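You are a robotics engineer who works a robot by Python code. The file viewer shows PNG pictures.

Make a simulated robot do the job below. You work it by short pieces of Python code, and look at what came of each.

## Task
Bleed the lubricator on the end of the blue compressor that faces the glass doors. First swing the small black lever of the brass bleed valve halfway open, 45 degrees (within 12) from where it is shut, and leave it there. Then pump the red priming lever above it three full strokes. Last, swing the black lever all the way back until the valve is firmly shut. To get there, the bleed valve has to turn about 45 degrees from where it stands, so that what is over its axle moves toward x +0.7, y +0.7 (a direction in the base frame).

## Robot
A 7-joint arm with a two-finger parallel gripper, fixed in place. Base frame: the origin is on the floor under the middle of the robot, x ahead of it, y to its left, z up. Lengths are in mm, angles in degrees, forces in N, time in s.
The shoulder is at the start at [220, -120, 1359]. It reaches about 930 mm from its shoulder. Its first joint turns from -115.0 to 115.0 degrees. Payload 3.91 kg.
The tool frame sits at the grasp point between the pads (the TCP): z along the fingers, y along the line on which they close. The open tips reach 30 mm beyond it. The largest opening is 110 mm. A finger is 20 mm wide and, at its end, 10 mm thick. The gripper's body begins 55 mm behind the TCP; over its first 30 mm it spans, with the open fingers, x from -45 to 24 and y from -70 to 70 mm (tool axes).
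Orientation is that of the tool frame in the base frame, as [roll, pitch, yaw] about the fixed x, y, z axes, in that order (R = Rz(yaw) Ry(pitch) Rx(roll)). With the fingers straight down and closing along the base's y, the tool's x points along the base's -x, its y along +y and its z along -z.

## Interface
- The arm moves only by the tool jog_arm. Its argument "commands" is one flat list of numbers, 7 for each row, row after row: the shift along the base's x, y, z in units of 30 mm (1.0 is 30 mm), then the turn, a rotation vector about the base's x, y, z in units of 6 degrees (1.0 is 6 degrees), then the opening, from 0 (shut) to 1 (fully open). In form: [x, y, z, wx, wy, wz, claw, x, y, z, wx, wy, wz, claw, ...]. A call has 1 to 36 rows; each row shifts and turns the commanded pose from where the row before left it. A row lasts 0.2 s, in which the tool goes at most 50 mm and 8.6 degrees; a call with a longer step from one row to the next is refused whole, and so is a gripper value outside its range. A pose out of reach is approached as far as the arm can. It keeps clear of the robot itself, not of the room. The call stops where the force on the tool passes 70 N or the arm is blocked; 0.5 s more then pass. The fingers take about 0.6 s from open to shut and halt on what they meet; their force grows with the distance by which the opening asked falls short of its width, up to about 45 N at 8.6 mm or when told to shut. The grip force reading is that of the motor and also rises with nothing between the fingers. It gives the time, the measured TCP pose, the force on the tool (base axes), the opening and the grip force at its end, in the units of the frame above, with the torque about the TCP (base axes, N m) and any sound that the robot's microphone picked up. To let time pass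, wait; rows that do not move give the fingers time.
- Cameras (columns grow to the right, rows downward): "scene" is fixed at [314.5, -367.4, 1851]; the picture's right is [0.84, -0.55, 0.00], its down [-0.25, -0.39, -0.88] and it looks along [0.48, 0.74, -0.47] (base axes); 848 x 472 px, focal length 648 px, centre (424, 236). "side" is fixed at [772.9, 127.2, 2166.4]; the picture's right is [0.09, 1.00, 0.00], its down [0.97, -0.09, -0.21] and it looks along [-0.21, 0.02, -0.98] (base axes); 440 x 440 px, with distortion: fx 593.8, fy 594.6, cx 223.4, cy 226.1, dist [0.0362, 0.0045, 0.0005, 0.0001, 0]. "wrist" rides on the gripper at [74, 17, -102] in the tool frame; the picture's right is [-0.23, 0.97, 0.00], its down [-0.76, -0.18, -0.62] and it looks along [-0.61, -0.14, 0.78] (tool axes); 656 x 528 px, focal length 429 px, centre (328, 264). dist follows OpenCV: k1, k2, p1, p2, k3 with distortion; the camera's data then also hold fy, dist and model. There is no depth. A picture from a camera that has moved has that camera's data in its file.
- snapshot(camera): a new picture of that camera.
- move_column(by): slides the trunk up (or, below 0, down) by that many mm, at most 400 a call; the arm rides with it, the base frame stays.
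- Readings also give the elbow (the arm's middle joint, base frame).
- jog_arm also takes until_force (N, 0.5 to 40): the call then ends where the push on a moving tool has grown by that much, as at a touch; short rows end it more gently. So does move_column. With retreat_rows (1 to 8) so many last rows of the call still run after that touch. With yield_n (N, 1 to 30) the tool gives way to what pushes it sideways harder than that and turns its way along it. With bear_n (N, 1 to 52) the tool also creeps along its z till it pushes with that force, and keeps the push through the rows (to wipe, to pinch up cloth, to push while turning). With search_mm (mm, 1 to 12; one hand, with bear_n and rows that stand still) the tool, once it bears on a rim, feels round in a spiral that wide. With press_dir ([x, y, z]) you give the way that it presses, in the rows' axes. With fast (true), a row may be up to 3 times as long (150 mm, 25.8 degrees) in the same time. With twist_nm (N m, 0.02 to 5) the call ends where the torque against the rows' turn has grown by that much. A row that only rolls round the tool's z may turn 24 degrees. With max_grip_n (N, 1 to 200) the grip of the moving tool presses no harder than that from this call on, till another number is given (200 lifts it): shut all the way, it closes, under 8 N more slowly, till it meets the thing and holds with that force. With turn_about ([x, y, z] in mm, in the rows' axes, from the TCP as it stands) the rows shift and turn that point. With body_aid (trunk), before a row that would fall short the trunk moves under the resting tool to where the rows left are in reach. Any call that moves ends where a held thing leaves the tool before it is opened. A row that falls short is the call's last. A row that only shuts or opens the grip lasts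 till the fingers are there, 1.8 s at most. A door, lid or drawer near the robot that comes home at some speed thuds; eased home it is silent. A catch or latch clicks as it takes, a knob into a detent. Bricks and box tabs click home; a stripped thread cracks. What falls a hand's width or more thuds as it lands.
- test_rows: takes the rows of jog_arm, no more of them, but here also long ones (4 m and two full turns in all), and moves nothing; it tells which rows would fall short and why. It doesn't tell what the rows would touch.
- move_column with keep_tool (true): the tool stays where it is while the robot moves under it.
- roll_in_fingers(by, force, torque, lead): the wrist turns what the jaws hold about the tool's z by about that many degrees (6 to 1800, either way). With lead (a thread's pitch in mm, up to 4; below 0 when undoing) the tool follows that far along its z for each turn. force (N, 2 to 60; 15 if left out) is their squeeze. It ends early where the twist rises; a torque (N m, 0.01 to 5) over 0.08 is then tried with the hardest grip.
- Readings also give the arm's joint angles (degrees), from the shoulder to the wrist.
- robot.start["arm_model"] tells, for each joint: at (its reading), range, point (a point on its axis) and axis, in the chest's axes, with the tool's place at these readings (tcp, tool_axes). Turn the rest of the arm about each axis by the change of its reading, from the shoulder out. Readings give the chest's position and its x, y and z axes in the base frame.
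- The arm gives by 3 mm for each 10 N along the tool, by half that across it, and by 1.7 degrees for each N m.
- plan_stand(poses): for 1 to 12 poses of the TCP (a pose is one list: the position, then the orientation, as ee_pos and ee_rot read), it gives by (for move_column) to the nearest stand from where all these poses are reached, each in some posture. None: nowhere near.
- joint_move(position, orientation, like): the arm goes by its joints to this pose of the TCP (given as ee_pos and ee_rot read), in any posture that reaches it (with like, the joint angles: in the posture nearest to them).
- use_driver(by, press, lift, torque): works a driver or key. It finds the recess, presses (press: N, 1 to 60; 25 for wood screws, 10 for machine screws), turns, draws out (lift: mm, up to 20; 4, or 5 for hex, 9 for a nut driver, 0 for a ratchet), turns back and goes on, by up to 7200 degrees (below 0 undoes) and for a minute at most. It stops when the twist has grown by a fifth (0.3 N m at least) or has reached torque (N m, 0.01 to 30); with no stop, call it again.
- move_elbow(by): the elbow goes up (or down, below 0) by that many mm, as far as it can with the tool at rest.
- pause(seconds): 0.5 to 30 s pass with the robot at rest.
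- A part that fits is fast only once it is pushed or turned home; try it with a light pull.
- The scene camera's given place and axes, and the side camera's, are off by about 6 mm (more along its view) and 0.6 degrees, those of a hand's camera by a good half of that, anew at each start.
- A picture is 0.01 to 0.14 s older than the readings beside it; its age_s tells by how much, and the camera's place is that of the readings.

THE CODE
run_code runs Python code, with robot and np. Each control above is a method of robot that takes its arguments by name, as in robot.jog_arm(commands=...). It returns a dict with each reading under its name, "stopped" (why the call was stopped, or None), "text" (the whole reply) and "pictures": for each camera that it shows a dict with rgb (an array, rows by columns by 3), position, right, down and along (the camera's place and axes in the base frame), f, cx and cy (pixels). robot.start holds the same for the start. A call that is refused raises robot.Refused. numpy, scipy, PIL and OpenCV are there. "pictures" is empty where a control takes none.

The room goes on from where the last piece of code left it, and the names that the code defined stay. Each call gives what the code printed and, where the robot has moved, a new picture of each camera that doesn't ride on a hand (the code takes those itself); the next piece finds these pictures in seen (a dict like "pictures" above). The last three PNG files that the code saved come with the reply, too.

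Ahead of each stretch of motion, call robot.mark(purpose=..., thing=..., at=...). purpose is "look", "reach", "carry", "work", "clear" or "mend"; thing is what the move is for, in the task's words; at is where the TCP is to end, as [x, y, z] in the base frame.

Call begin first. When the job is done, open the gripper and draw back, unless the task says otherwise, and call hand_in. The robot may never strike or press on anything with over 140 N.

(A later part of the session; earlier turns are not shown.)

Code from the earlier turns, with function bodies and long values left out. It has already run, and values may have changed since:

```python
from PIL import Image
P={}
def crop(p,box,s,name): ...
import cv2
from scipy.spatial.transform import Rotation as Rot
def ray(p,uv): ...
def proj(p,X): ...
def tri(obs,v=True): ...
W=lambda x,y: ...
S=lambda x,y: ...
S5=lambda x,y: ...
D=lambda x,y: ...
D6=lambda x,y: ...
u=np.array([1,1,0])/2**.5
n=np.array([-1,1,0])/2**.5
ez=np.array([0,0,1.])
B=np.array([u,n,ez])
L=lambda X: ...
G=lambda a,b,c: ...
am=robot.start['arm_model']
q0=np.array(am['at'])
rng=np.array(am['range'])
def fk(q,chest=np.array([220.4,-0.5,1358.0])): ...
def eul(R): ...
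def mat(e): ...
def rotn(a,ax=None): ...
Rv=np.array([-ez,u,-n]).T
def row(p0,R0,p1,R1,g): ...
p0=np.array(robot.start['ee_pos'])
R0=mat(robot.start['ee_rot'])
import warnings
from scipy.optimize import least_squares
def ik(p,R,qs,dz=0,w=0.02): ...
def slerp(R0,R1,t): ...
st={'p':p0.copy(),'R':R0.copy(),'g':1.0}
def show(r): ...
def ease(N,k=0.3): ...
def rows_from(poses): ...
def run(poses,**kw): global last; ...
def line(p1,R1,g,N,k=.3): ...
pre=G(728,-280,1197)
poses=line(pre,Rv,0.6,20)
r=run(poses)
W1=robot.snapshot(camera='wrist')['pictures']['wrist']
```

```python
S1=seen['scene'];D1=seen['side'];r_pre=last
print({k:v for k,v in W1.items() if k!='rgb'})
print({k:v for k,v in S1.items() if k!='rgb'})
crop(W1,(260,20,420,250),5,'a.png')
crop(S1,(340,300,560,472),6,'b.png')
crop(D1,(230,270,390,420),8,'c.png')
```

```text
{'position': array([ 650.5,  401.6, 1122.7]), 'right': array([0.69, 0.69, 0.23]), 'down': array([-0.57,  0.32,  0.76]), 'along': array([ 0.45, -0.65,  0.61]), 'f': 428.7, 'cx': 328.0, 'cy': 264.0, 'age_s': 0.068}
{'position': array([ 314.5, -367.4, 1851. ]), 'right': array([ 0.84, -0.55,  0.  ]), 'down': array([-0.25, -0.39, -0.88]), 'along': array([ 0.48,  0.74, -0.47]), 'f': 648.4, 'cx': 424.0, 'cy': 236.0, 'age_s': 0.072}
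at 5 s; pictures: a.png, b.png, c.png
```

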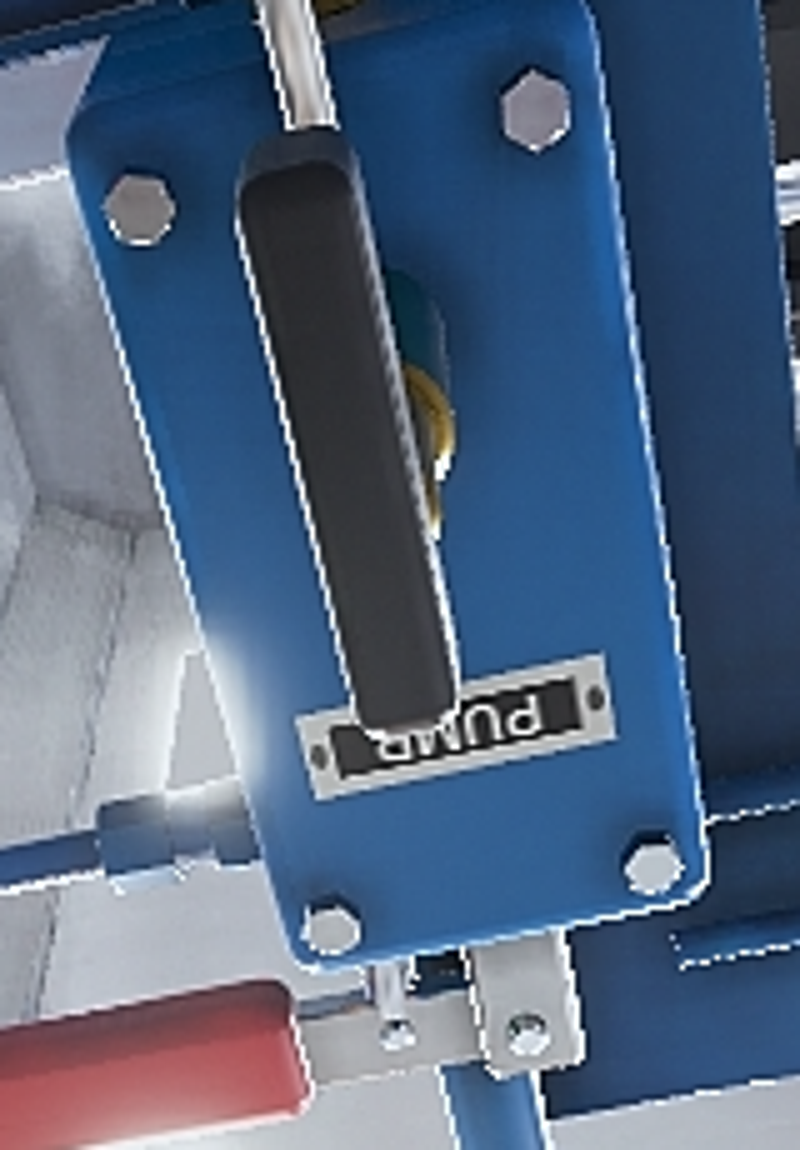

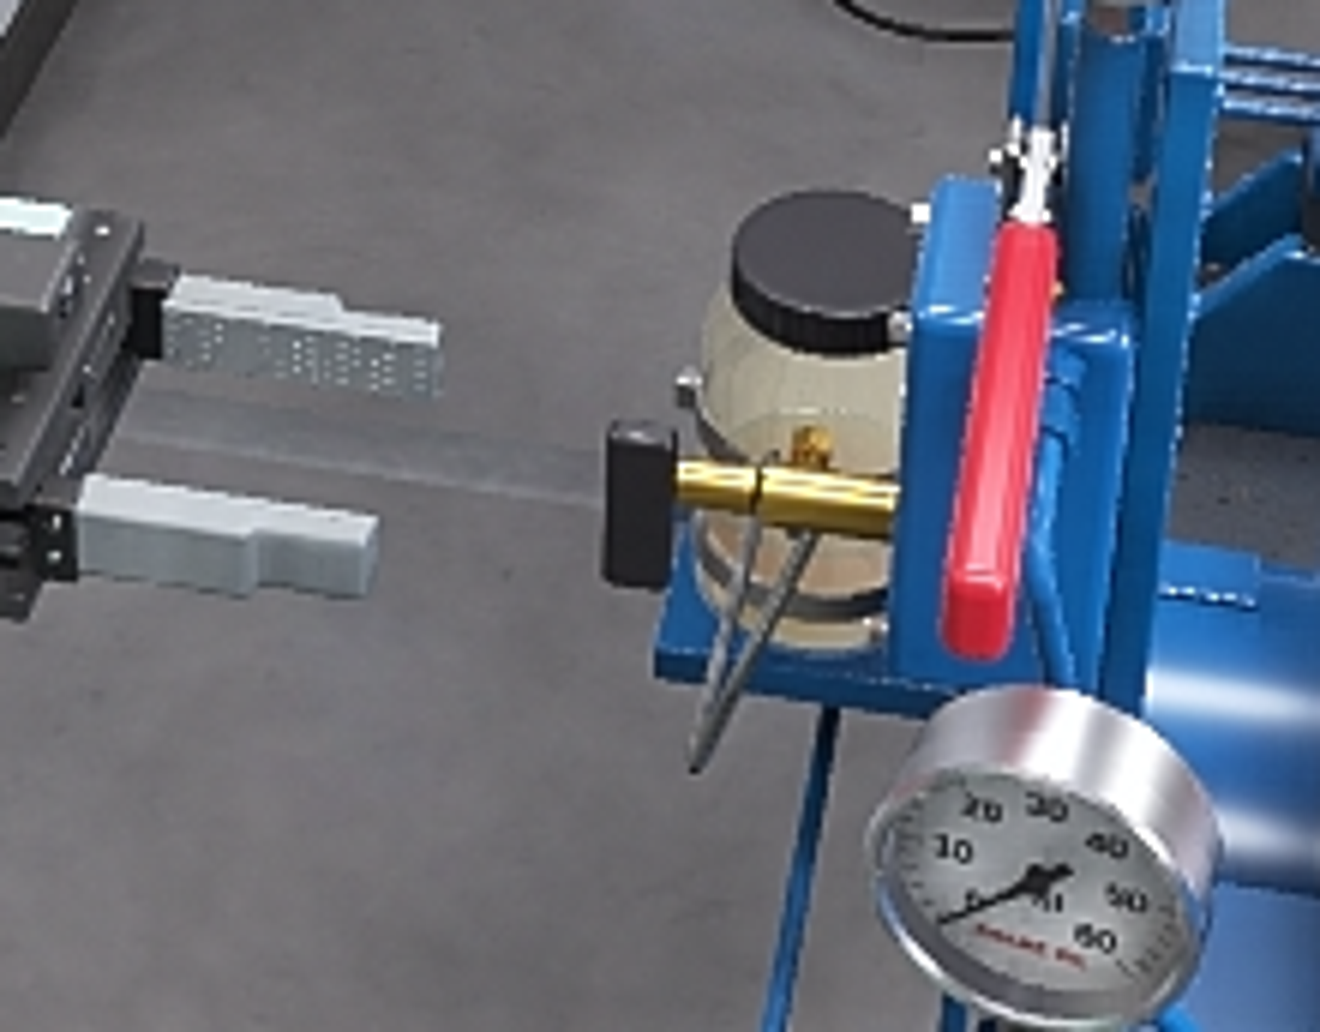

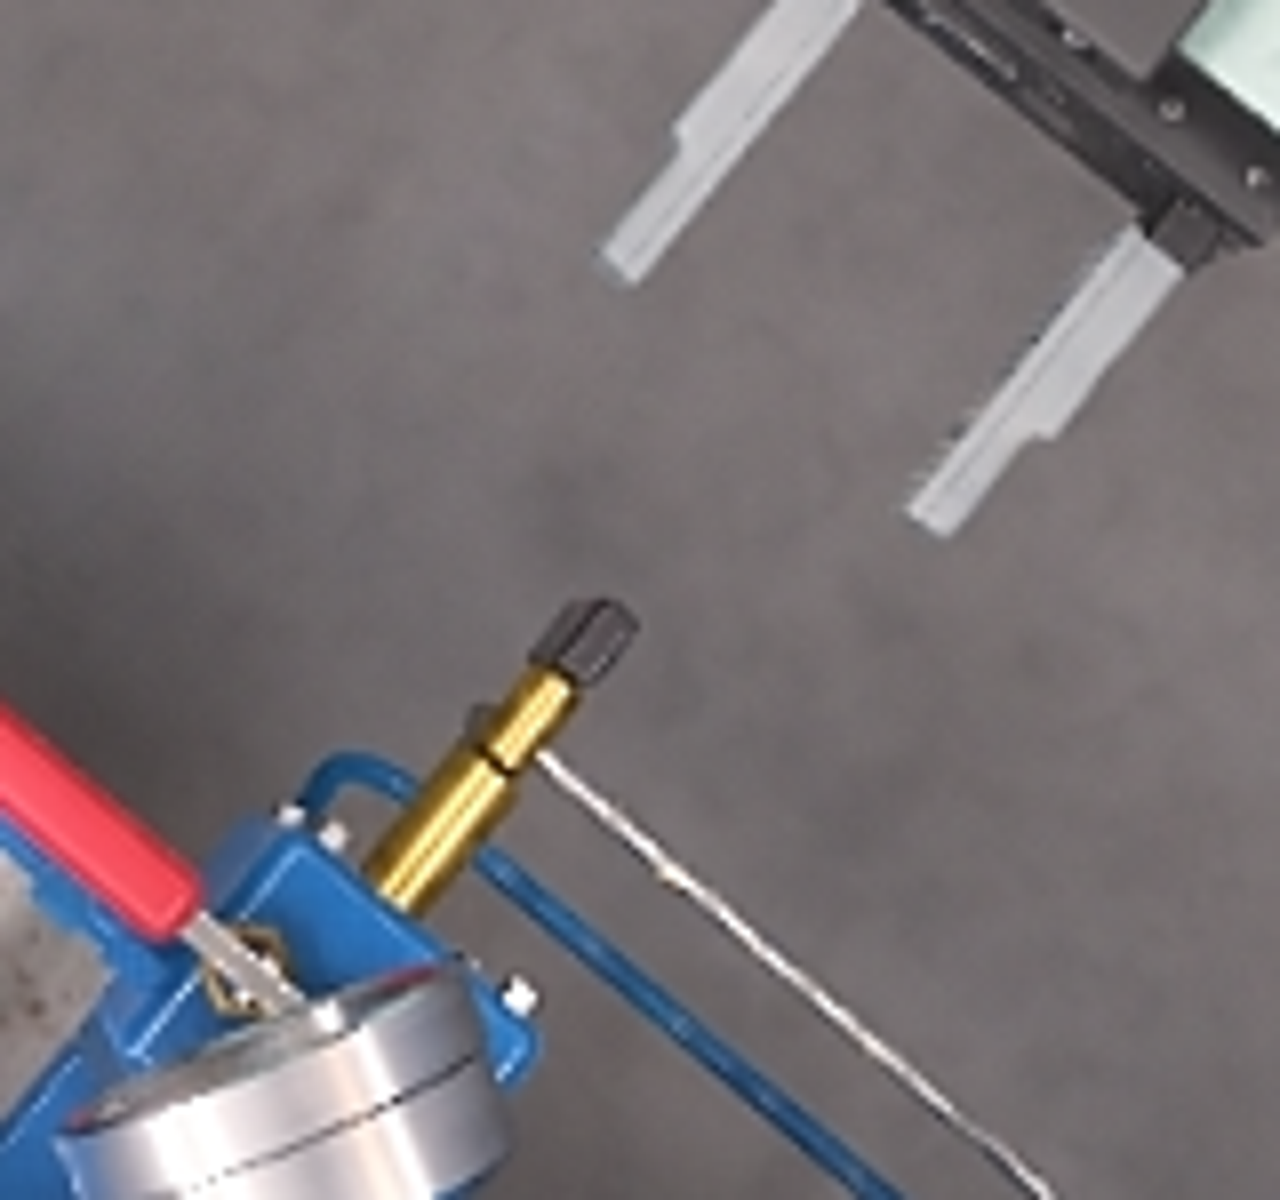

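```python
Rt=mat(r_pre['ee_rot']);pt=np.array(r_pre['ee_pos']);h=r_pre['gripper_width']/2
T=lambda x,y,z:pt+Rt@np.array([x,y,z])
T0=lambda x,y,z:p0+R0@np.array([x,y,z])
cams={'S':P['scene'],'D':P['side'],'W0':P['wrist'],'W1':W1}
grp={'S':0,'D':1}
w0=lambda x,y:('W0',(310+x/6,170+y/6))
w1=lambda x,y:('W1',(260+x/5,20+y/5))
w12=lambda x,y:('W1',(x/2,y/2))
s12=lambda x,y:('S',(430+x/12,350+y/12))
s5=lambda x,y:('S',(410+x/5,230+y/5))
s6=lambda x,y:('S',(340+x/6,300+y/6))
d14=lambda x,y:('D',(260+x/14,330+y/14))
d6=lambda x,y:('D',(140+x/6,300+y/6))
d8=lambda x,y:('D',(230+x/8,270+y/8))
known=[(T(-10,-h,30),[d8(638,285),s6(378,516),w12(486,462)]),
(T(-10,h+10,30),[d8(948,539),s6(441,322)]),
(T(-10,h,30),[d8(908,512),s6(436,345)]),
(T(10,h,30),[s6(436,398),w12(853,287)]),
(T(10,-h,30),[w12(443,375)]),
(T(10,-h-10,30),[s6(366,598)])]
pts={'k1':[w0(860,630),s12(715,50),d14(163,622),w1(331,930)],
'k2':[w0(1012,712),s6(918,213),d14(490,903),w1(652,866)],
'k3':[w0(770,375),s12(668,660),d14(90,585),w1(140,210)],
's1':[w0(1018,303),s12(270,355),d14(555,340)],
's2':[w0(950,370),s12(432,385),d14(440,498)],
's3':[w0(852,467),s12(710,420),d14(265,730)],
'r1':[w0(250,555),s12(872,630),d6(283,162)],
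'r2':[w0(765,805),s5(507,552),d6(675,510),w1(303,1040)],
'lto':[w0(1100,275),s12(137,265),d14(672,228),w1(410,735)],
'lbo':[w0(1035,160),s12(125,548),w1(298,165)],
'piv':[w1(527,1035),s6(995,157)],
}
def corr(c,x):
    p=dict(cams[c]);k=grp.get(c,2);d=x[6*k:6*k+6]
    M=np.array([p['right'],p['down'],p['along']]).T
    p['position']=p['position']+M@d[:3]
    M=M@Rot.from_rotvec(np.radians(d[3:])).as_matrix()
    p['right'],p['down'],p['along']=M.T
    return p
def BA():
    names=list(pts)
    X0=np.concatenate([tri([(cams[c],uv) for c,uv in pts[k]],False) for k in names])
    def f(x):
        C={c:corr(c,x) for c in cams};res=[]
        for X,ob in known:
            for c,uv in ob: res+=list((proj(C[c],X)-uv)/(2 if c[0]=='W' else .6))
        for i,k in enumerate(names):
            for c,uv in pts[k]: res+=list((proj(C[c],x[18+3*i:21+3*i])-uv)/.7)
        res+=list(x[:18]/np.array([4,4,6,.4,.4,.4]*2+[2,2,3,.25,.25,.25]))
        return np.array(res)
    s=least_squares(f,np.r_[np.zeros(18),X0],loss='soft_l1')
    x=s.x;print(x[:18].reshape(3,6));C={c:corr(c,x) for c in cams}
    for X,ob in known: print(L(X),[(c,np.round(proj(C[c],X)-uv,1)) for c,uv in ob])
    out={}
    for i,k in enumerate(names):
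        X=x[18+3*i:21+3*i];out[k]=X;print(k,L(X),[(c,np.round(proj(C[c],X)-uv,1).tolist()) for c,uv in pts[k]])
    return x,C,out
xb,C,X=BA()
def onplane(p,uv,nv):
    o,d=ray(p,uv);return L(o+d*(nv-o@n)/(d@n))
```

```text
[[ 0.32  0.96  5.22  0.19  0.68 -0.28]
 [ 0.98 -0.22  0.46 -0.08  0.   -0.18]
 [ 1.82  0.61  4.63 -0.2   0.09 -0.03]]
[ 695.37 -308.13 1206.88] [('D', array([0.3, 0.3])), ('S', array([-0.3, -0.6])), ('W1', array([2.8, 2.9]))]
[ 772.27 -308.4  1207.15] [('D', array([-0.3,  0.4])), ('S', array([ 0.4, -0. ]))]
[ 762.27 -308.36 1207.11] [('D', array([-0.3, -0.4])), ('S', array([-0.2,  0. ]))]
[ 762.34 -308.36 1187.11] [('S', array([-0.2,  1.3])), ('W1', array([-1.1, -0. ]))]
[ 695.44 -308.13 1186.88] [('W1', array([ 4.1, -1.3]))]
[ 685.44 -308.09 1186.85] [('S', array([0.2, 0.7]))]
k1 [ 709.29 -431.72 1274.64] [('W0', [-0.3, -0.0]), ('S', [-0.0, -0.2]), ('D', [-0.1, -0.4]), ('W1', [0.2, -0.1])]
k2 [ 753.17 -431.79 1274.86] [('W0', [-0.2, 0.1]), ('S', [-0.1, 0.2]), ('D', [0.2, -0.0]), ('W1', [0.1, 0.1])]
k3 [ 709.58 -431.4  1180.82] [('W0', [0.0, 0.1]), ('S', [0.1, -0.5]), ('D', [0.8, 0.3]), ('W1', [-0.4, -0.0])]
s1 [ 729.86 -377.72 1202.18] [('W0', [0.1, -0.3]), ('S', [0.2, -0.2]), ('D', [-0.1, -0.0])]
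s2 [ 730.7  -399.36 1200.65] [('W0', [0.2, -0.5]), ('S', [1.0, -0.2]), ('D', [-0.1, -0.2])]
s3 [ 731.42 -432.65 1200.08] [('W0', [0.3, -0.2]), ('S', [-0.2, -0.1]), ('D', [-0.6, 0.3])]
r1 [ 573.29 -460.42 1309.68] [('W0', [0.6, 0.2]), ('S', [-0.2, 0.2]), ('D', [-0.6, -0.0])]
r2 [ 696.31 -460.44 1310.26] [('W0', [-1.9, 0.5]), ('S', [-0.5, 1.2]), ('D', [0.9, 0.0]), ('W1', [0.2, 0.2])]
lto [ 731.13 -359.84 1213.94] [('W0', [-0.5, -0.0]), ('S', [-0.0, -1.0]), ('D', [0.2, -0.4]), ('W1', [-0.0, -0.1])]
lbo [ 732.57 -359.33 1164.94] [('W0', [0.7, 0.3]), ('S', [0.1, -0.2]), ('W1', [-0.2, -0.1])]
piv [ 731.23 -450.34 1310.28] [('W1', [-0.0, -0.0]), ('S', [-0.0, -0.1])]
at 5 s; pictures: none, as the robot has not moved
```

```python
def rectify(p,nv,u0,u1,z0,z1,s,name,grid=10):
    us=np.arange(u0,u1,1/s);zs=np.arange(z1,z0,-1/s)
    U,Z=np.meshgrid(us,zs)
    V=U[...,None]*u+nv*n+Z[...,None]*ez-p['position']
    d=V@p['along'];mx=p['cx']+p['f']*(V@p['right'])/d-.5;my=p['cy']+p['f']*(V@p['down'])/d-.5
    im=cv2.remap(p['rgb'],mx.astype('f4'),my.astype('f4'),cv2.INTER_CUBIC)
    raw=im.copy()
    for a in range(int(np.ceil(u0/grid))*grid,int(u1),grid):
        x=int((a-u0)*s);cv2.line(im,(x,0),(x,12),(255,255,0),1);cv2.putText(im,str(a),(x-12,24),0,.4,(255,255,0))
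        for b in range(int(np.ceil(z0/grid))*grid,int(z1),grid): cv2.circle(im,(x,int((z1-b)*s)),1,(0,255,0),-1)
    for b in range(int(np.ceil(z0/grid))*grid,int(z1),grid):
        y=int((z1-b)*s);cv2.putText(im,str(b),(0,y+4),0,.4,(255,255,0))
    Image.fromarray(im).save(name);return raw
rectify(C['W1'],-361,700,765,1150,1230,10,'a.png')
rectify(C['W1'],-460.5,520,800,1150,1450,3.5,'b.png',20)
print(L(tri([(C['W0'],w0(185,412)[1]),(C['S'],s5(517,1083)[1])])))
print(L(tri([(C['W1'],(365,303)),(C['S'],s5(580,232)[1])])))
```

```text
[ 742.4    65.96 1243.22] [array([0. , 0.2]), array([-0.1,  0.1])]
[ 571.6  -478.32 1243.22]
[ 838.09  172.12 1406.77] [array([-1. , -1.6]), array([-0.7, -1.1])]
[ 714.33 -470.91 1406.77]
at 5 s; pictures: a.png, b.png
```

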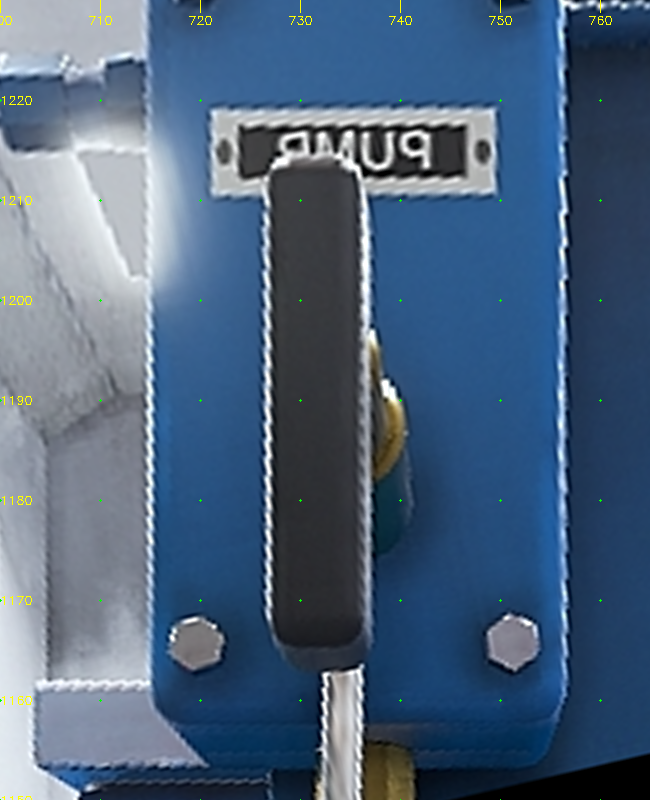

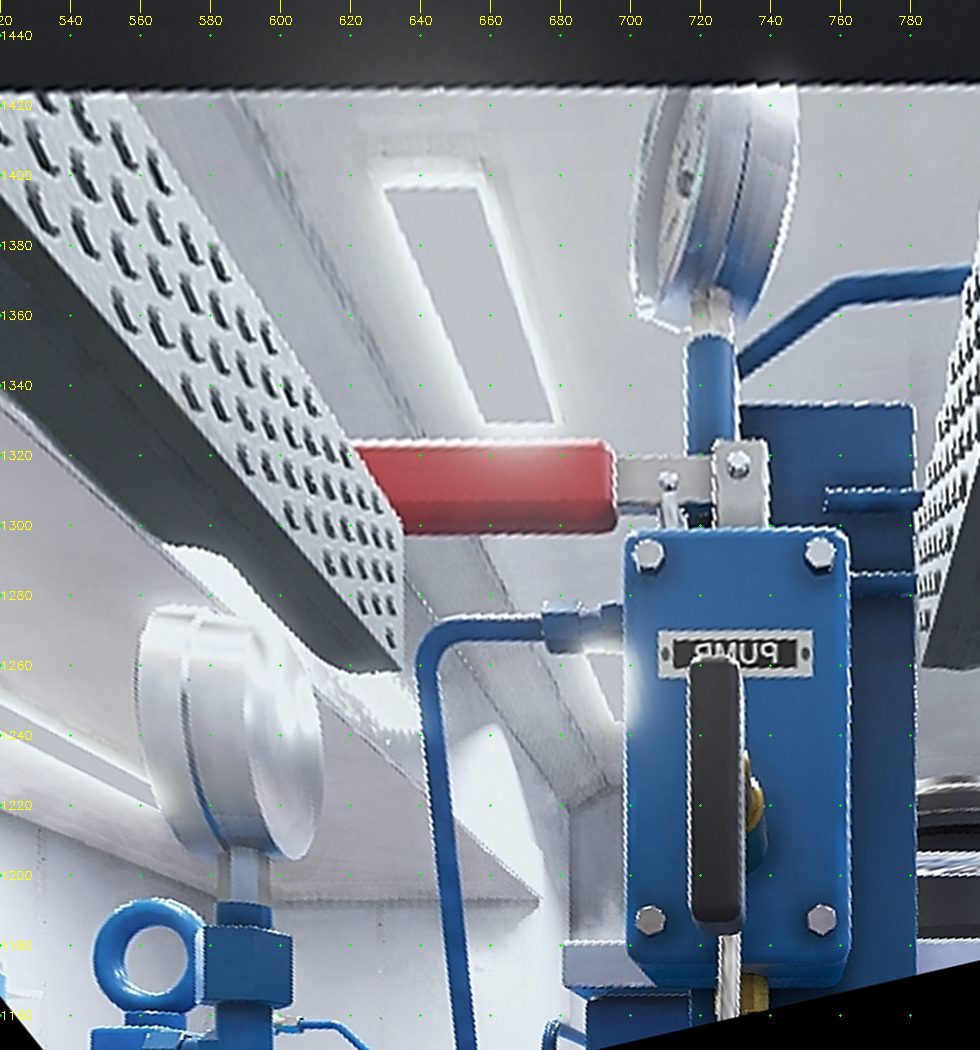

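```python
def sync():
    st['p']=np.array(last['ee_pos']);st['R']=mat(last['ee_rot'])
sync()
AX=G(731.3,-346,1201)
gv=G(731.3,-346,1189)
robot.mark(purpose='reach',thing='black lever of the bleed valve',at=[float(x) for x in gv])
r=run(line(gv,Rv,0.26,8))
W2=robot.snapshot(camera='wrist')['pictures']['wrist'];r_2=last
crop(W2,(100,50,556,400),3,'a.png')
crop(robot.snapshot(camera='scene')['pictures']['scene'],(390,340,510,430),10,'b.png')
crop(robot.snapshot(camera='side')['pictures']['side'],(260,300,360,400),10,'c.png')
```

```text
t 7.2 stopped None | TCP(u,n,z) [ 727.97 -345.7  1189.7 ] rot vs Rv [-0.01  0.2   0.4 ] | F [ 0.78  0.64 -0.4 ] T [ 0.01 -0.01  0.  ] | w 30.1 gf 0.1
at 7 s; pictures: scene, side, a.png, b.png, c.png
```

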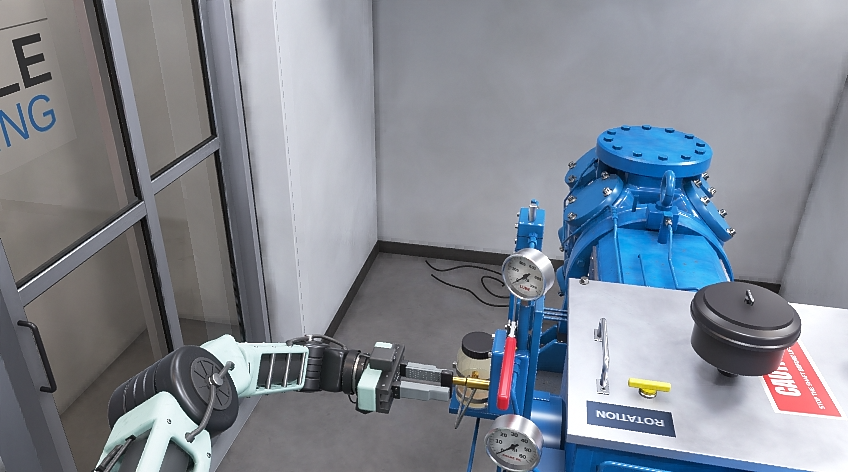

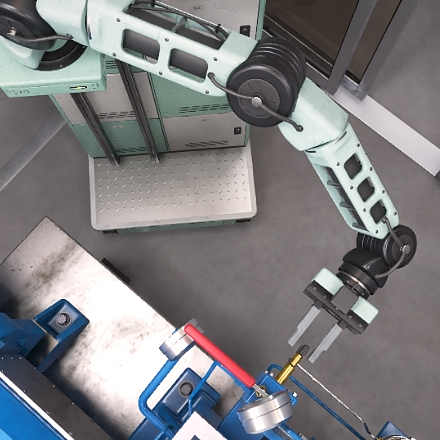

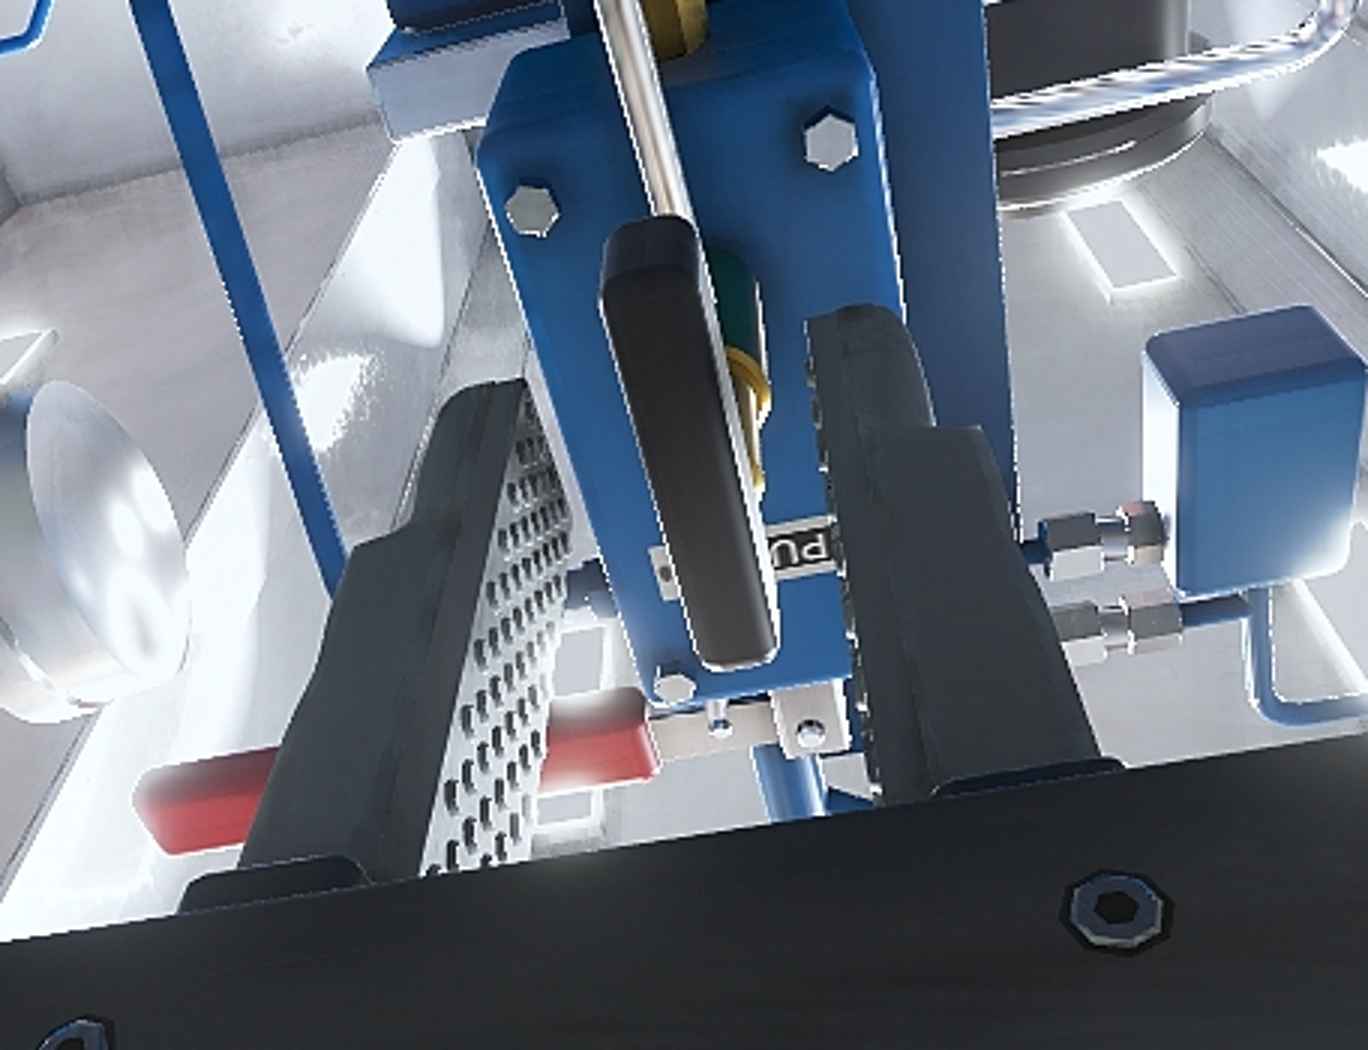

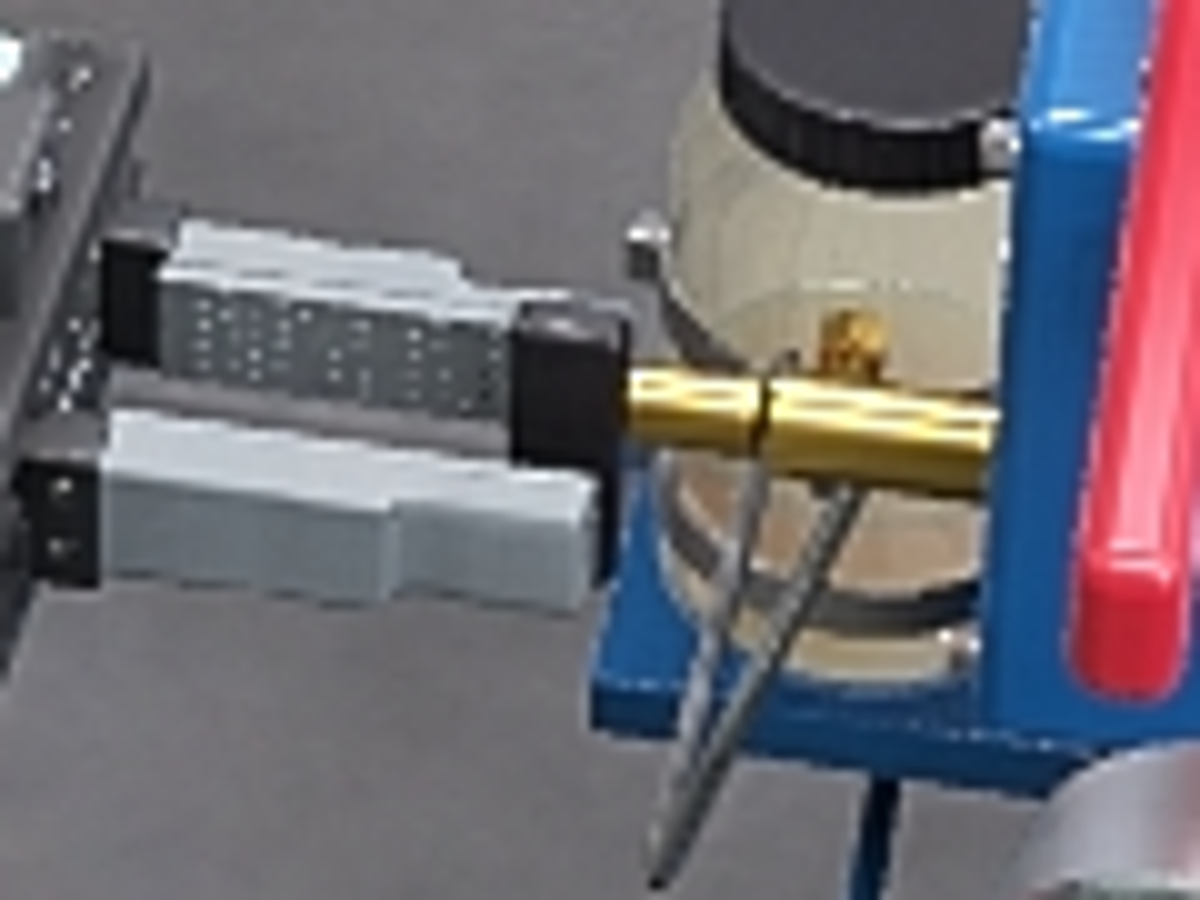

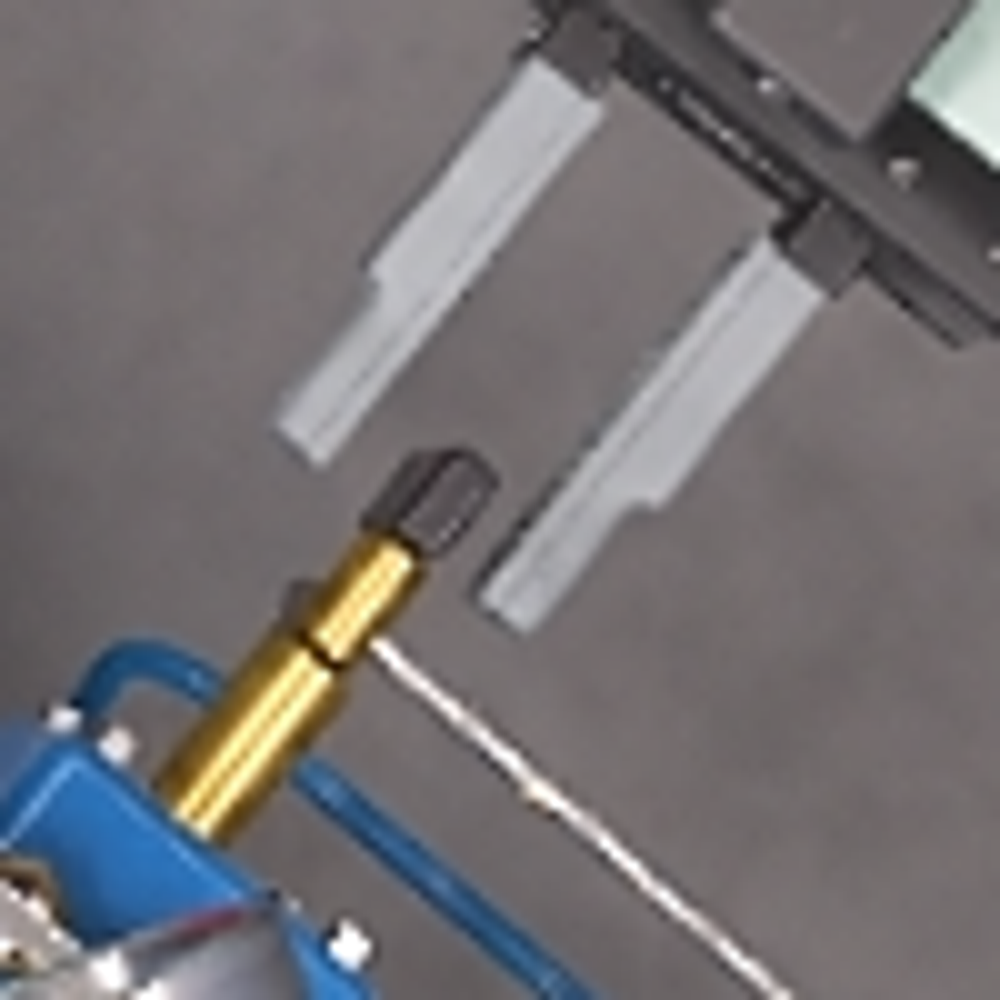

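```python
cams['W2']=W2
w2=lambda x,y:('W2',(100+x/3,50+y/3))
pts['k1'].append(w2(674,687));pts['k3'].append(w2(532,211));pts['piv'].append(w2(810,734))
pts['lto'].append(w2(738,665));pts['lbo'].append(w2(650,270))
pts['k4']=[w1(536,110),w2(829,143)]
pts['r1'].append(w2(148,815))
xb,C,X=BA()
print(robot.snapshot(camera='wrist')['text'])
print(onplane(C['W2'],w2(524,378)[1],-375.7),onplane(C['W2'],w2(806,318)[1],-375.7))
print(onplane(C['W2'],w2(641,440)[1],-360),onplane(C['W2'],w2(735,420)[1],-360))
```

```text
[[-0.67  0.88  0.78  0.21  0.77 -0.12]
 [ 0.36 -1.18 -2.39 -0.08  0.03 -0.03]
 [ 3.47  2.97 -1.83  0.05 -0.3  -0.13]]
[ 695.37 -308.13 1206.88] [('D', array([0.4, 0.5])), ('S', array([-0.2, -0.9])), ('W1', array([ 4.8, -0.4]))]
[ 772.27 -308.4  1207.15] [('D', array([-0.2,  0.3])), ('S', array([ 0.3, -0.3]))]
[ 762.27 -308.36 1207.11] [('D', array([-0.3, -0.5])), ('S', array([-0.2, -0.2]))]
[ 762.34 -308.36 1187.11] [('S', array([-0.2,  1. ])), ('W1', array([-7.5,  0.3]))]
[ 695.44 -308.13 1186.88] [('W1', array([ 7. , -2.8]))]
[ 685.44 -308.09 1186.85] [('S', array([0.4, 0.2]))]
k1 [ 708.61 -432.17 1274.45] [('W0', [-0.6, -0.0]), ('S', [-0.1, -0.3]), ('D', [-0.2, -0.4]), ('W1', [-0.2, -0.7]), ('W2', [0.5, 0.4])]
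k2 [ 753.41 -432.01 1274.82] [('W0', [0.0, 0.4]), ('S', [-0.4, -0.2]), ('D', [0.6, 0.1]), ('W1', [-0.4, -0.2])]
k3 [ 709.3  -432.07 1178.38] [('W0', [0.0, 0.1]), ('S', [0.3, 0.2]), ('D', [0.6, 0.5]), ('W1', [-0.6, -1.3]), ('W2', [0.2, 1.2])]
s1 [ 729.73 -377.73 1200.97] [('W0', [0.1, -0.0]), ('S', [0.1, 0.0]), ('D', [-0.1, -0.0])]
s2 [ 730.43 -399.48 1199.56] [('W0', [0.3, -0.3]), ('S', [0.8, -0.1]), ('D', [-0.1, -0.3])]
s3 [ 731.01 -433.04 1199.  ] [('W0', [0.4, 0.0]), ('S', [-0.3, 0.1]), ('D', [-0.6, 0.2])]
r1 [ 571.25 -460.79 1309.6 ] [('W0', [0.0, -0.5]), ('S', [-0.3, 0.5]), ('D', [-1.4, -0.3]), ('W2', [4.9, 0.0])]
r2 [ 695.37 -460.99 1310.8 ] [('W0', [-2.3, 0.5]), ('S', [-0.6, 0.9]), ('D', [0.6, -0.0]), ('W1', [0.3, 0.1])]
lto [ 731.39 -360.03 1212.8 ] [('W0', [-0.6, 0.5]), ('S', [0.0, -0.9]), ('D', [0.3, -0.2]), ('W1', [-0.9, -2.5]), ('W2', [0.4, 0.6])]
lbo [ 733.02 -359.97 1162.54] [('W0', [0.6, 1.0]), ('S', [0.5, 0.4]), ('W1', [-1.1, -2.8]), ('W2', [0.4, 0.9])]
piv [ 730.83 -451.19 1310.44] [('W1', [-0.5, -0.8]), ('S', [0.0, -0.4]), ('W2', [0.2, 0.4])]
k4 [ 754.73 -441.86 1181.29] [('W1', [-0.2, 0.0]), ('W2', [0.2, -0.0])]
taken
[ 713.84 -375.7  1177.73] [ 746.69 -375.7  1177.82]
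[ 727.55 -360.   1180.08] [ 737.65 -360.   1180.  ]
at 7 s; pictures: none, as the robot has not moved
```

```python
pg=st['p']+1.5*u-1.0*n
robot.mark(purpose='reach',thing='black lever of the bleed valve',at=[float(x) for x in np.array(last['ee_pos'])+1.5*u-n])
r=run([(pg,Rv,0.16),(pg,Rv,0.0),(pg,Rv,0.0),(pg,Rv,0.0)])
print(r['text'])
W3=robot.snapshot(camera='wrist')['pictures']['wrist'];r_3=last
crop(W3,(100,50,556,400),3,'a.png')
```

```text
t 8.2 stopped None | TCP(u,n,z) [ 730.44 -346.62 1189.  ] rot vs Rv [0.02 0.2  0.3 ] | F [ 1.34 -0.07 -0.5 ] T [ 0.06  0.06 -0.12] | w 9.7 gf 44.8
t: 8.2
ee_pos: [761.6, 271.4, 1189.0]
ee_rot: [-97.0, 89.8, -141.7]
ft_force: [1.0, 0.9, -0.5]
mean force: [0.61, 0.1, -0.06]
ft_torque: [0.0, 0.08, -0.12]
gripper_width: 9.7
gripper_force: 44.8
joint angles: [-66.6, 84.8, -33.6, 49.6, -53.2, 82.2, 125.1]
elbow: [393.9, 221.9, 1360.0]
joints allow a turn about the tool's z of: [50.0, -300.0]
trunk travel left (down, up): [-934.0, 56.0]
chest position: [221.0, 0.7, 1357.4]
chest axes: [[1.0, 0.0, -0.001], [0.0, 1.0, -0.0004], [0.001, 0.0004, 1.0]]
at 8 s; pictures: scene, side, a.png
```

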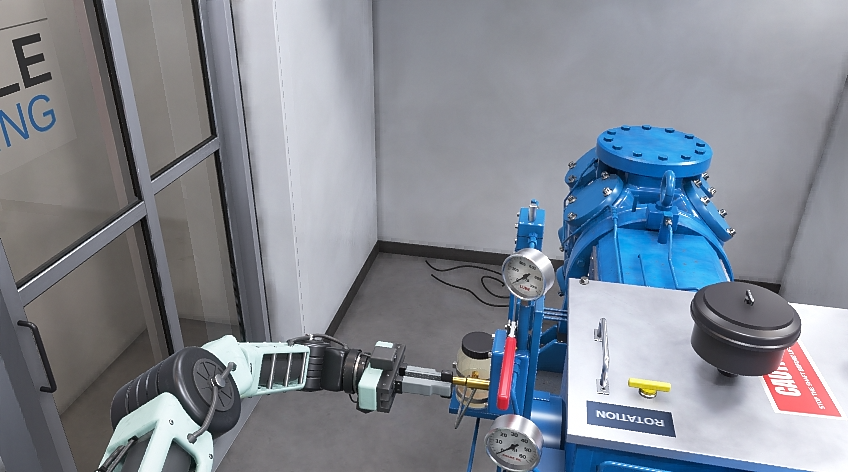

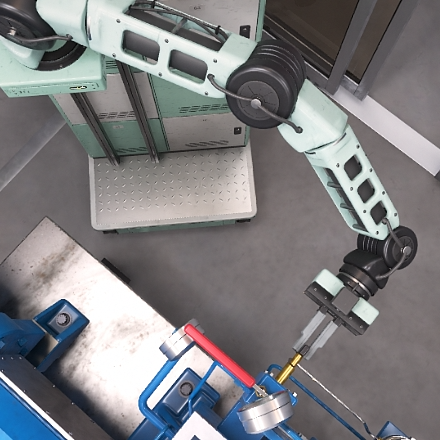

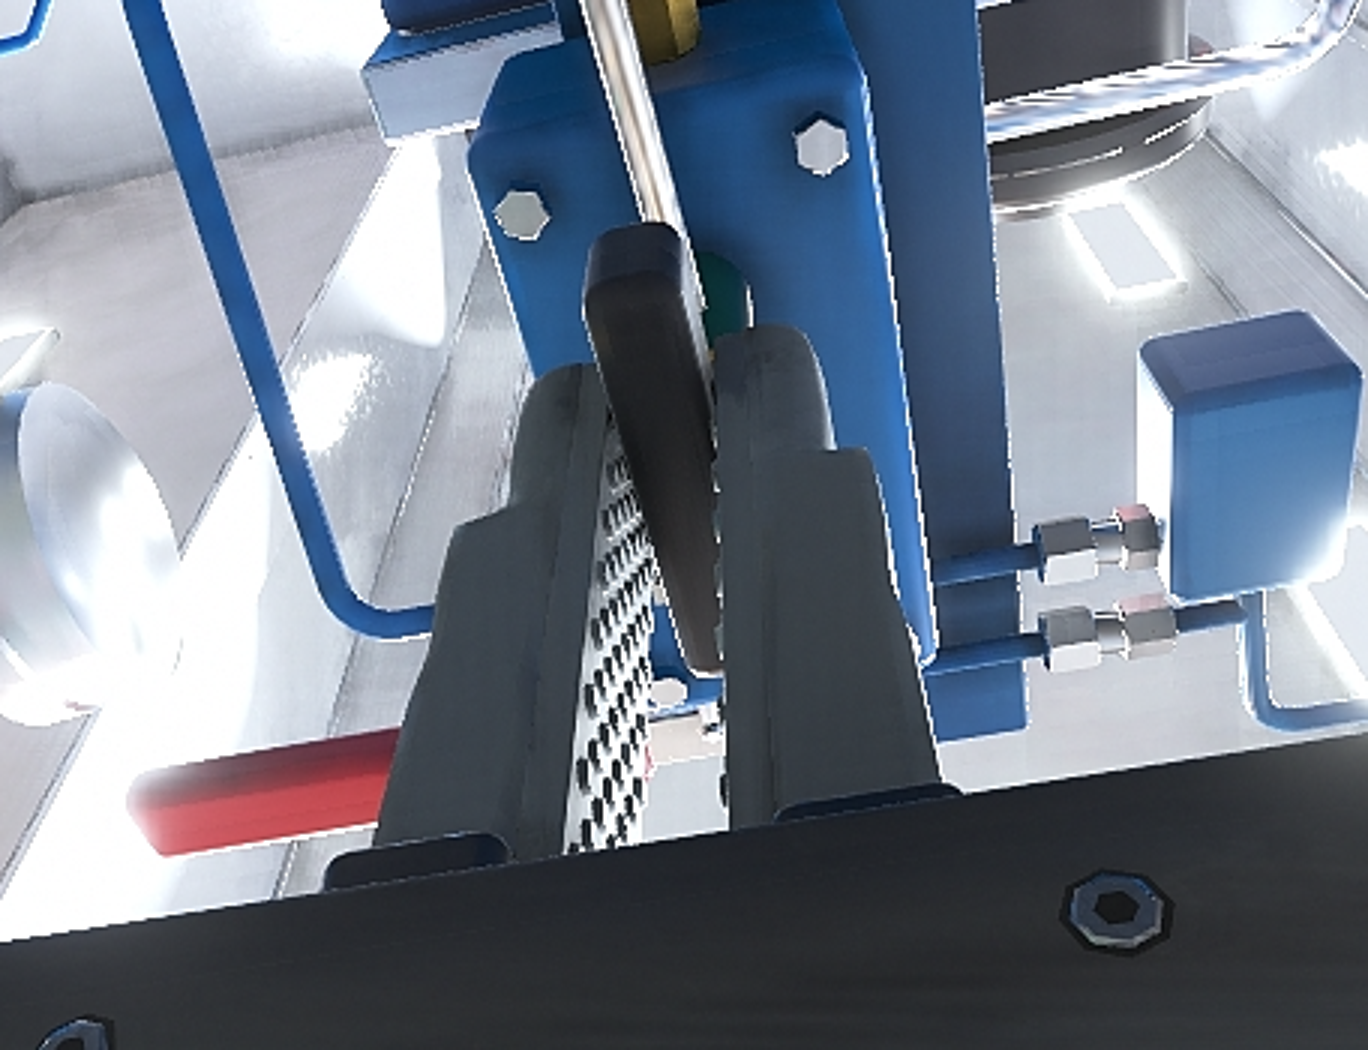

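```python
def arc(c,a,g,N,k=.3):
    p,R=st['p'].copy(),st['R'].copy()
    return [(c+rotn(a*s)@(p-c),rotn(a*s)@R,g) for s in ease(N,k)[1:]]
cV=st['p']+11.3*ez   # axle in commanded coordinates
pV0,RV0=st['p'].copy(),st['R'].copy()
poses=arc(cV,45.5,0.0,10)
poses+= [poses[-1]]*2
robot.mark(purpose='work',thing='black lever of the bleed valve',at=[float(x) for x in poses[-1][0]])
r=run(poses);print(r['text'])
pV1,RV1=st['p'].copy(),st['R'].copy();r_4=last
W4=robot.snapshot(camera='wrist')['pictures']['wrist']
crop(W4,(0,0,656,528),2,'a.png')
```

```text
t 10.7 stopped None | TCP(u,n,z) [ 721.96 -347.19 1192.4 ] rot vs Rv [-0.  45.6  0. ] | F [ 0.78 -0.49 -0.4 ] T [-0.08 -0.11 -0.01] | w 9.7 gf 45.6
t: 10.7
ee_pos: [756.0, 265.0, 1192.4]
ee_rot: [-90.0, 44.4, -135.0]
ft_force: [0.9, 0.2, -0.4]
mean force: [0.24, -0.14, 0.35]
ft_torque: [0.02, -0.13, -0.01]
gripper_width: 9.7
gripper_force: 45.6
joint angles: [-65.8, 82.3, -29.1, 53.1, -57.8, 83.2, 82.4]
elbow: [393.4, 221.0, 1374.0]
joints allow a turn about the tool's z of: [130.0, -250.0]
trunk travel left (down, up): [-934.0, 56.0]
chest position: [221.0, 0.7, 1357.4]
chest axes: [[1.0, 0.0, -0.001], [0.0, 1.0, -0.0003], [0.001, 0.0003, 1.0]]
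at 11 s; pictures: scene, side, a.png
```

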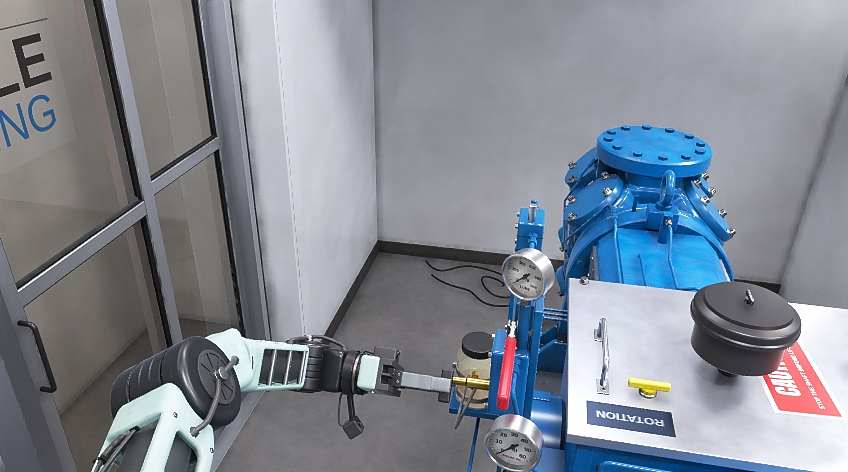

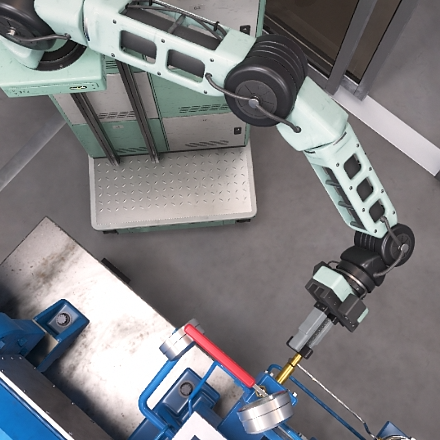

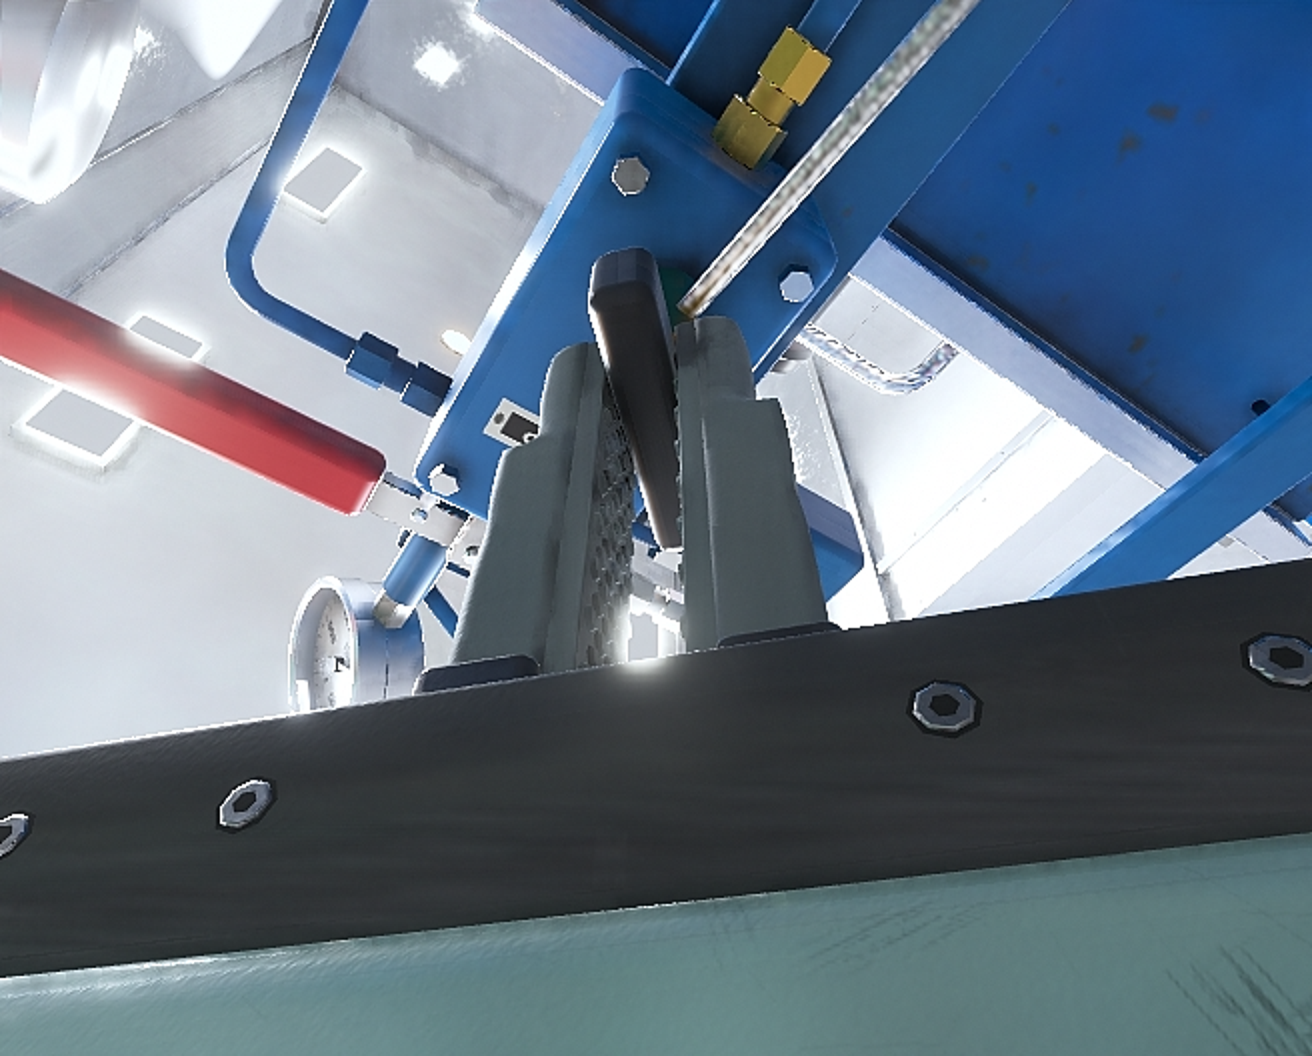

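```python
from scipy.special import comb
def bez(cp,t):
    cp=np.array(cp);m=len(cp)-1
    return sum(comb(m,i)*(1-t)**(m-i)*t**i*cp[i] for i in range(m+1))
def boxdist(Xs,c,Rb,hs):
    d=np.abs((Xs-c)@Rb)-hs
    return (np.linalg.norm(np.maximum(d,0),axis=1)+np.minimum(d.max(1),0)).min()
def handpts(p,R,g):
    h=g*55;o=[]
    for s in(-1,1):
        for x in np.linspace(-10,10,5):
            for z in np.linspace(-55,30,18):
                for y in np.linspace(0,10 if z>0 else 18,3): o.append([x,s*(h+y),z])
    for x in np.linspace(-45,24,8):
        for y in np.linspace(-75,75,16): o.append([x,y,-55])
    return p+np.array(o)@R.T
def clear(p,R,g,va=45):
    Hp=handpts(p,R,g);c=G(731,-368.7,1200.5)
    return np.array([boxdist(Hp,c+rotn(va)@(-12*ez),rotn(va)@B.T,np.array([5,9,25])),
      boxdist(Hp,G(731,-405,1200.5),B.T,np.array([9,28,9])),
      boxdist(Hp,G(731,-462,1227),B.T,np.array([29,31,56])),
      boxdist(Hp,G(586,-478,1243),B.T,np.array([22,36,35])),
      boxdist(Hp,G(668,-462,1274),B.T,np.array([30,6,6])),
      boxdist(Hp,G(634,-460.7,1310),B.T,np.array([62,8,11]))])
RR0=rotn(90)@Rv
pR=G(616,-443,1310.2)
a=L(st['p'])
cp=[a,a+[0,45,0],a+[0,45,0]+np.array([-10,0,10]),[616,-310,1310.2],[616,-370,1310.2],L(pR)]
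def sstep(x): x=np.clip(x,0,1);return x*x*(3-2*x)
def transfer(t,cp=cp):
    s=sstep((t-.15)/.65)
    return (G(*bez(cp,t)),slerp(RV1,RR0,s),0.27+(0.38-0.27)*s)
poses=[(st['p'],st['R'],0.27)]+[transfer(t) for t in ease(16,.2)[1:]]
for q in poses: print(L(q[0]),clear(*q))
print(robot.test_rows(commands=rows_from(poses))['text'])
```

```text
[ 724.74 -347.   1192.38] [  8.45   0.72  54.   112.91  95.4  113.03]
[ 724.72 -344.32 1192.4 ] [  8.47   2.78  56.68 114.46  97.62 114.83]
[ 724.42 -337.05 1192.71] [  8.91  10.02  63.95 118.65 103.57 119.65]
[ 722.68 -327.29 1194.54] [  8.44  19.72  73.71 123.72 111.02 125.41]
[ 717.52 -318.63 1200.04] [ 11.08  28.37  82.37 126.28 116.08 128.27]
[ 708.79 -313.84 1209.43] [ 15.86  33.16  87.16 124.55 116.88 126.25]
[ 696.85 -312.67 1222.32] [ 18.45  34.39  88.33 119.07 114.83 120.66]
[ 682.59 -315.03 1237.76] [ 30.46  37.73  85.97 110.57 110.98 112.48]
[ 667.25 -320.94 1254.41] [ 49.2   49.34  81.61  99.59 105.06 102.81]
[ 652.2  -330.47 1270.76] [70.08 66.23 78.26 87.54 95.83 92.23]
[ 638.8  -343.7  1285.35] [78.59 84.54 76.26 72.01 82.32 79.  ]
[ 628.14 -360.62 1296.96] [74.08 86.63 74.98 52.46 65.38 62.08]
[ 620.89 -381.14 1304.87] [70.33 78.42 73.83 30.99 45.42 41.83]
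[ 617.11 -404.96 1308.99] [68.1  70.13 74.89  7.04 23.69 19.84]
[ 616.11 -425.55 1310.08] [68.88 66.36 72.98  1.18 11.9   9.82]
[ 616.   -438.57 1310.2 ] [69.28 66.19 62.69  1.3  12.    9.7 ]
[ 616.  -443.  1310.2] [69.8  66.19 59.41 -1.   12.    9.7 ]
every row is in reach
at 11 s; pictures: scene, side
```

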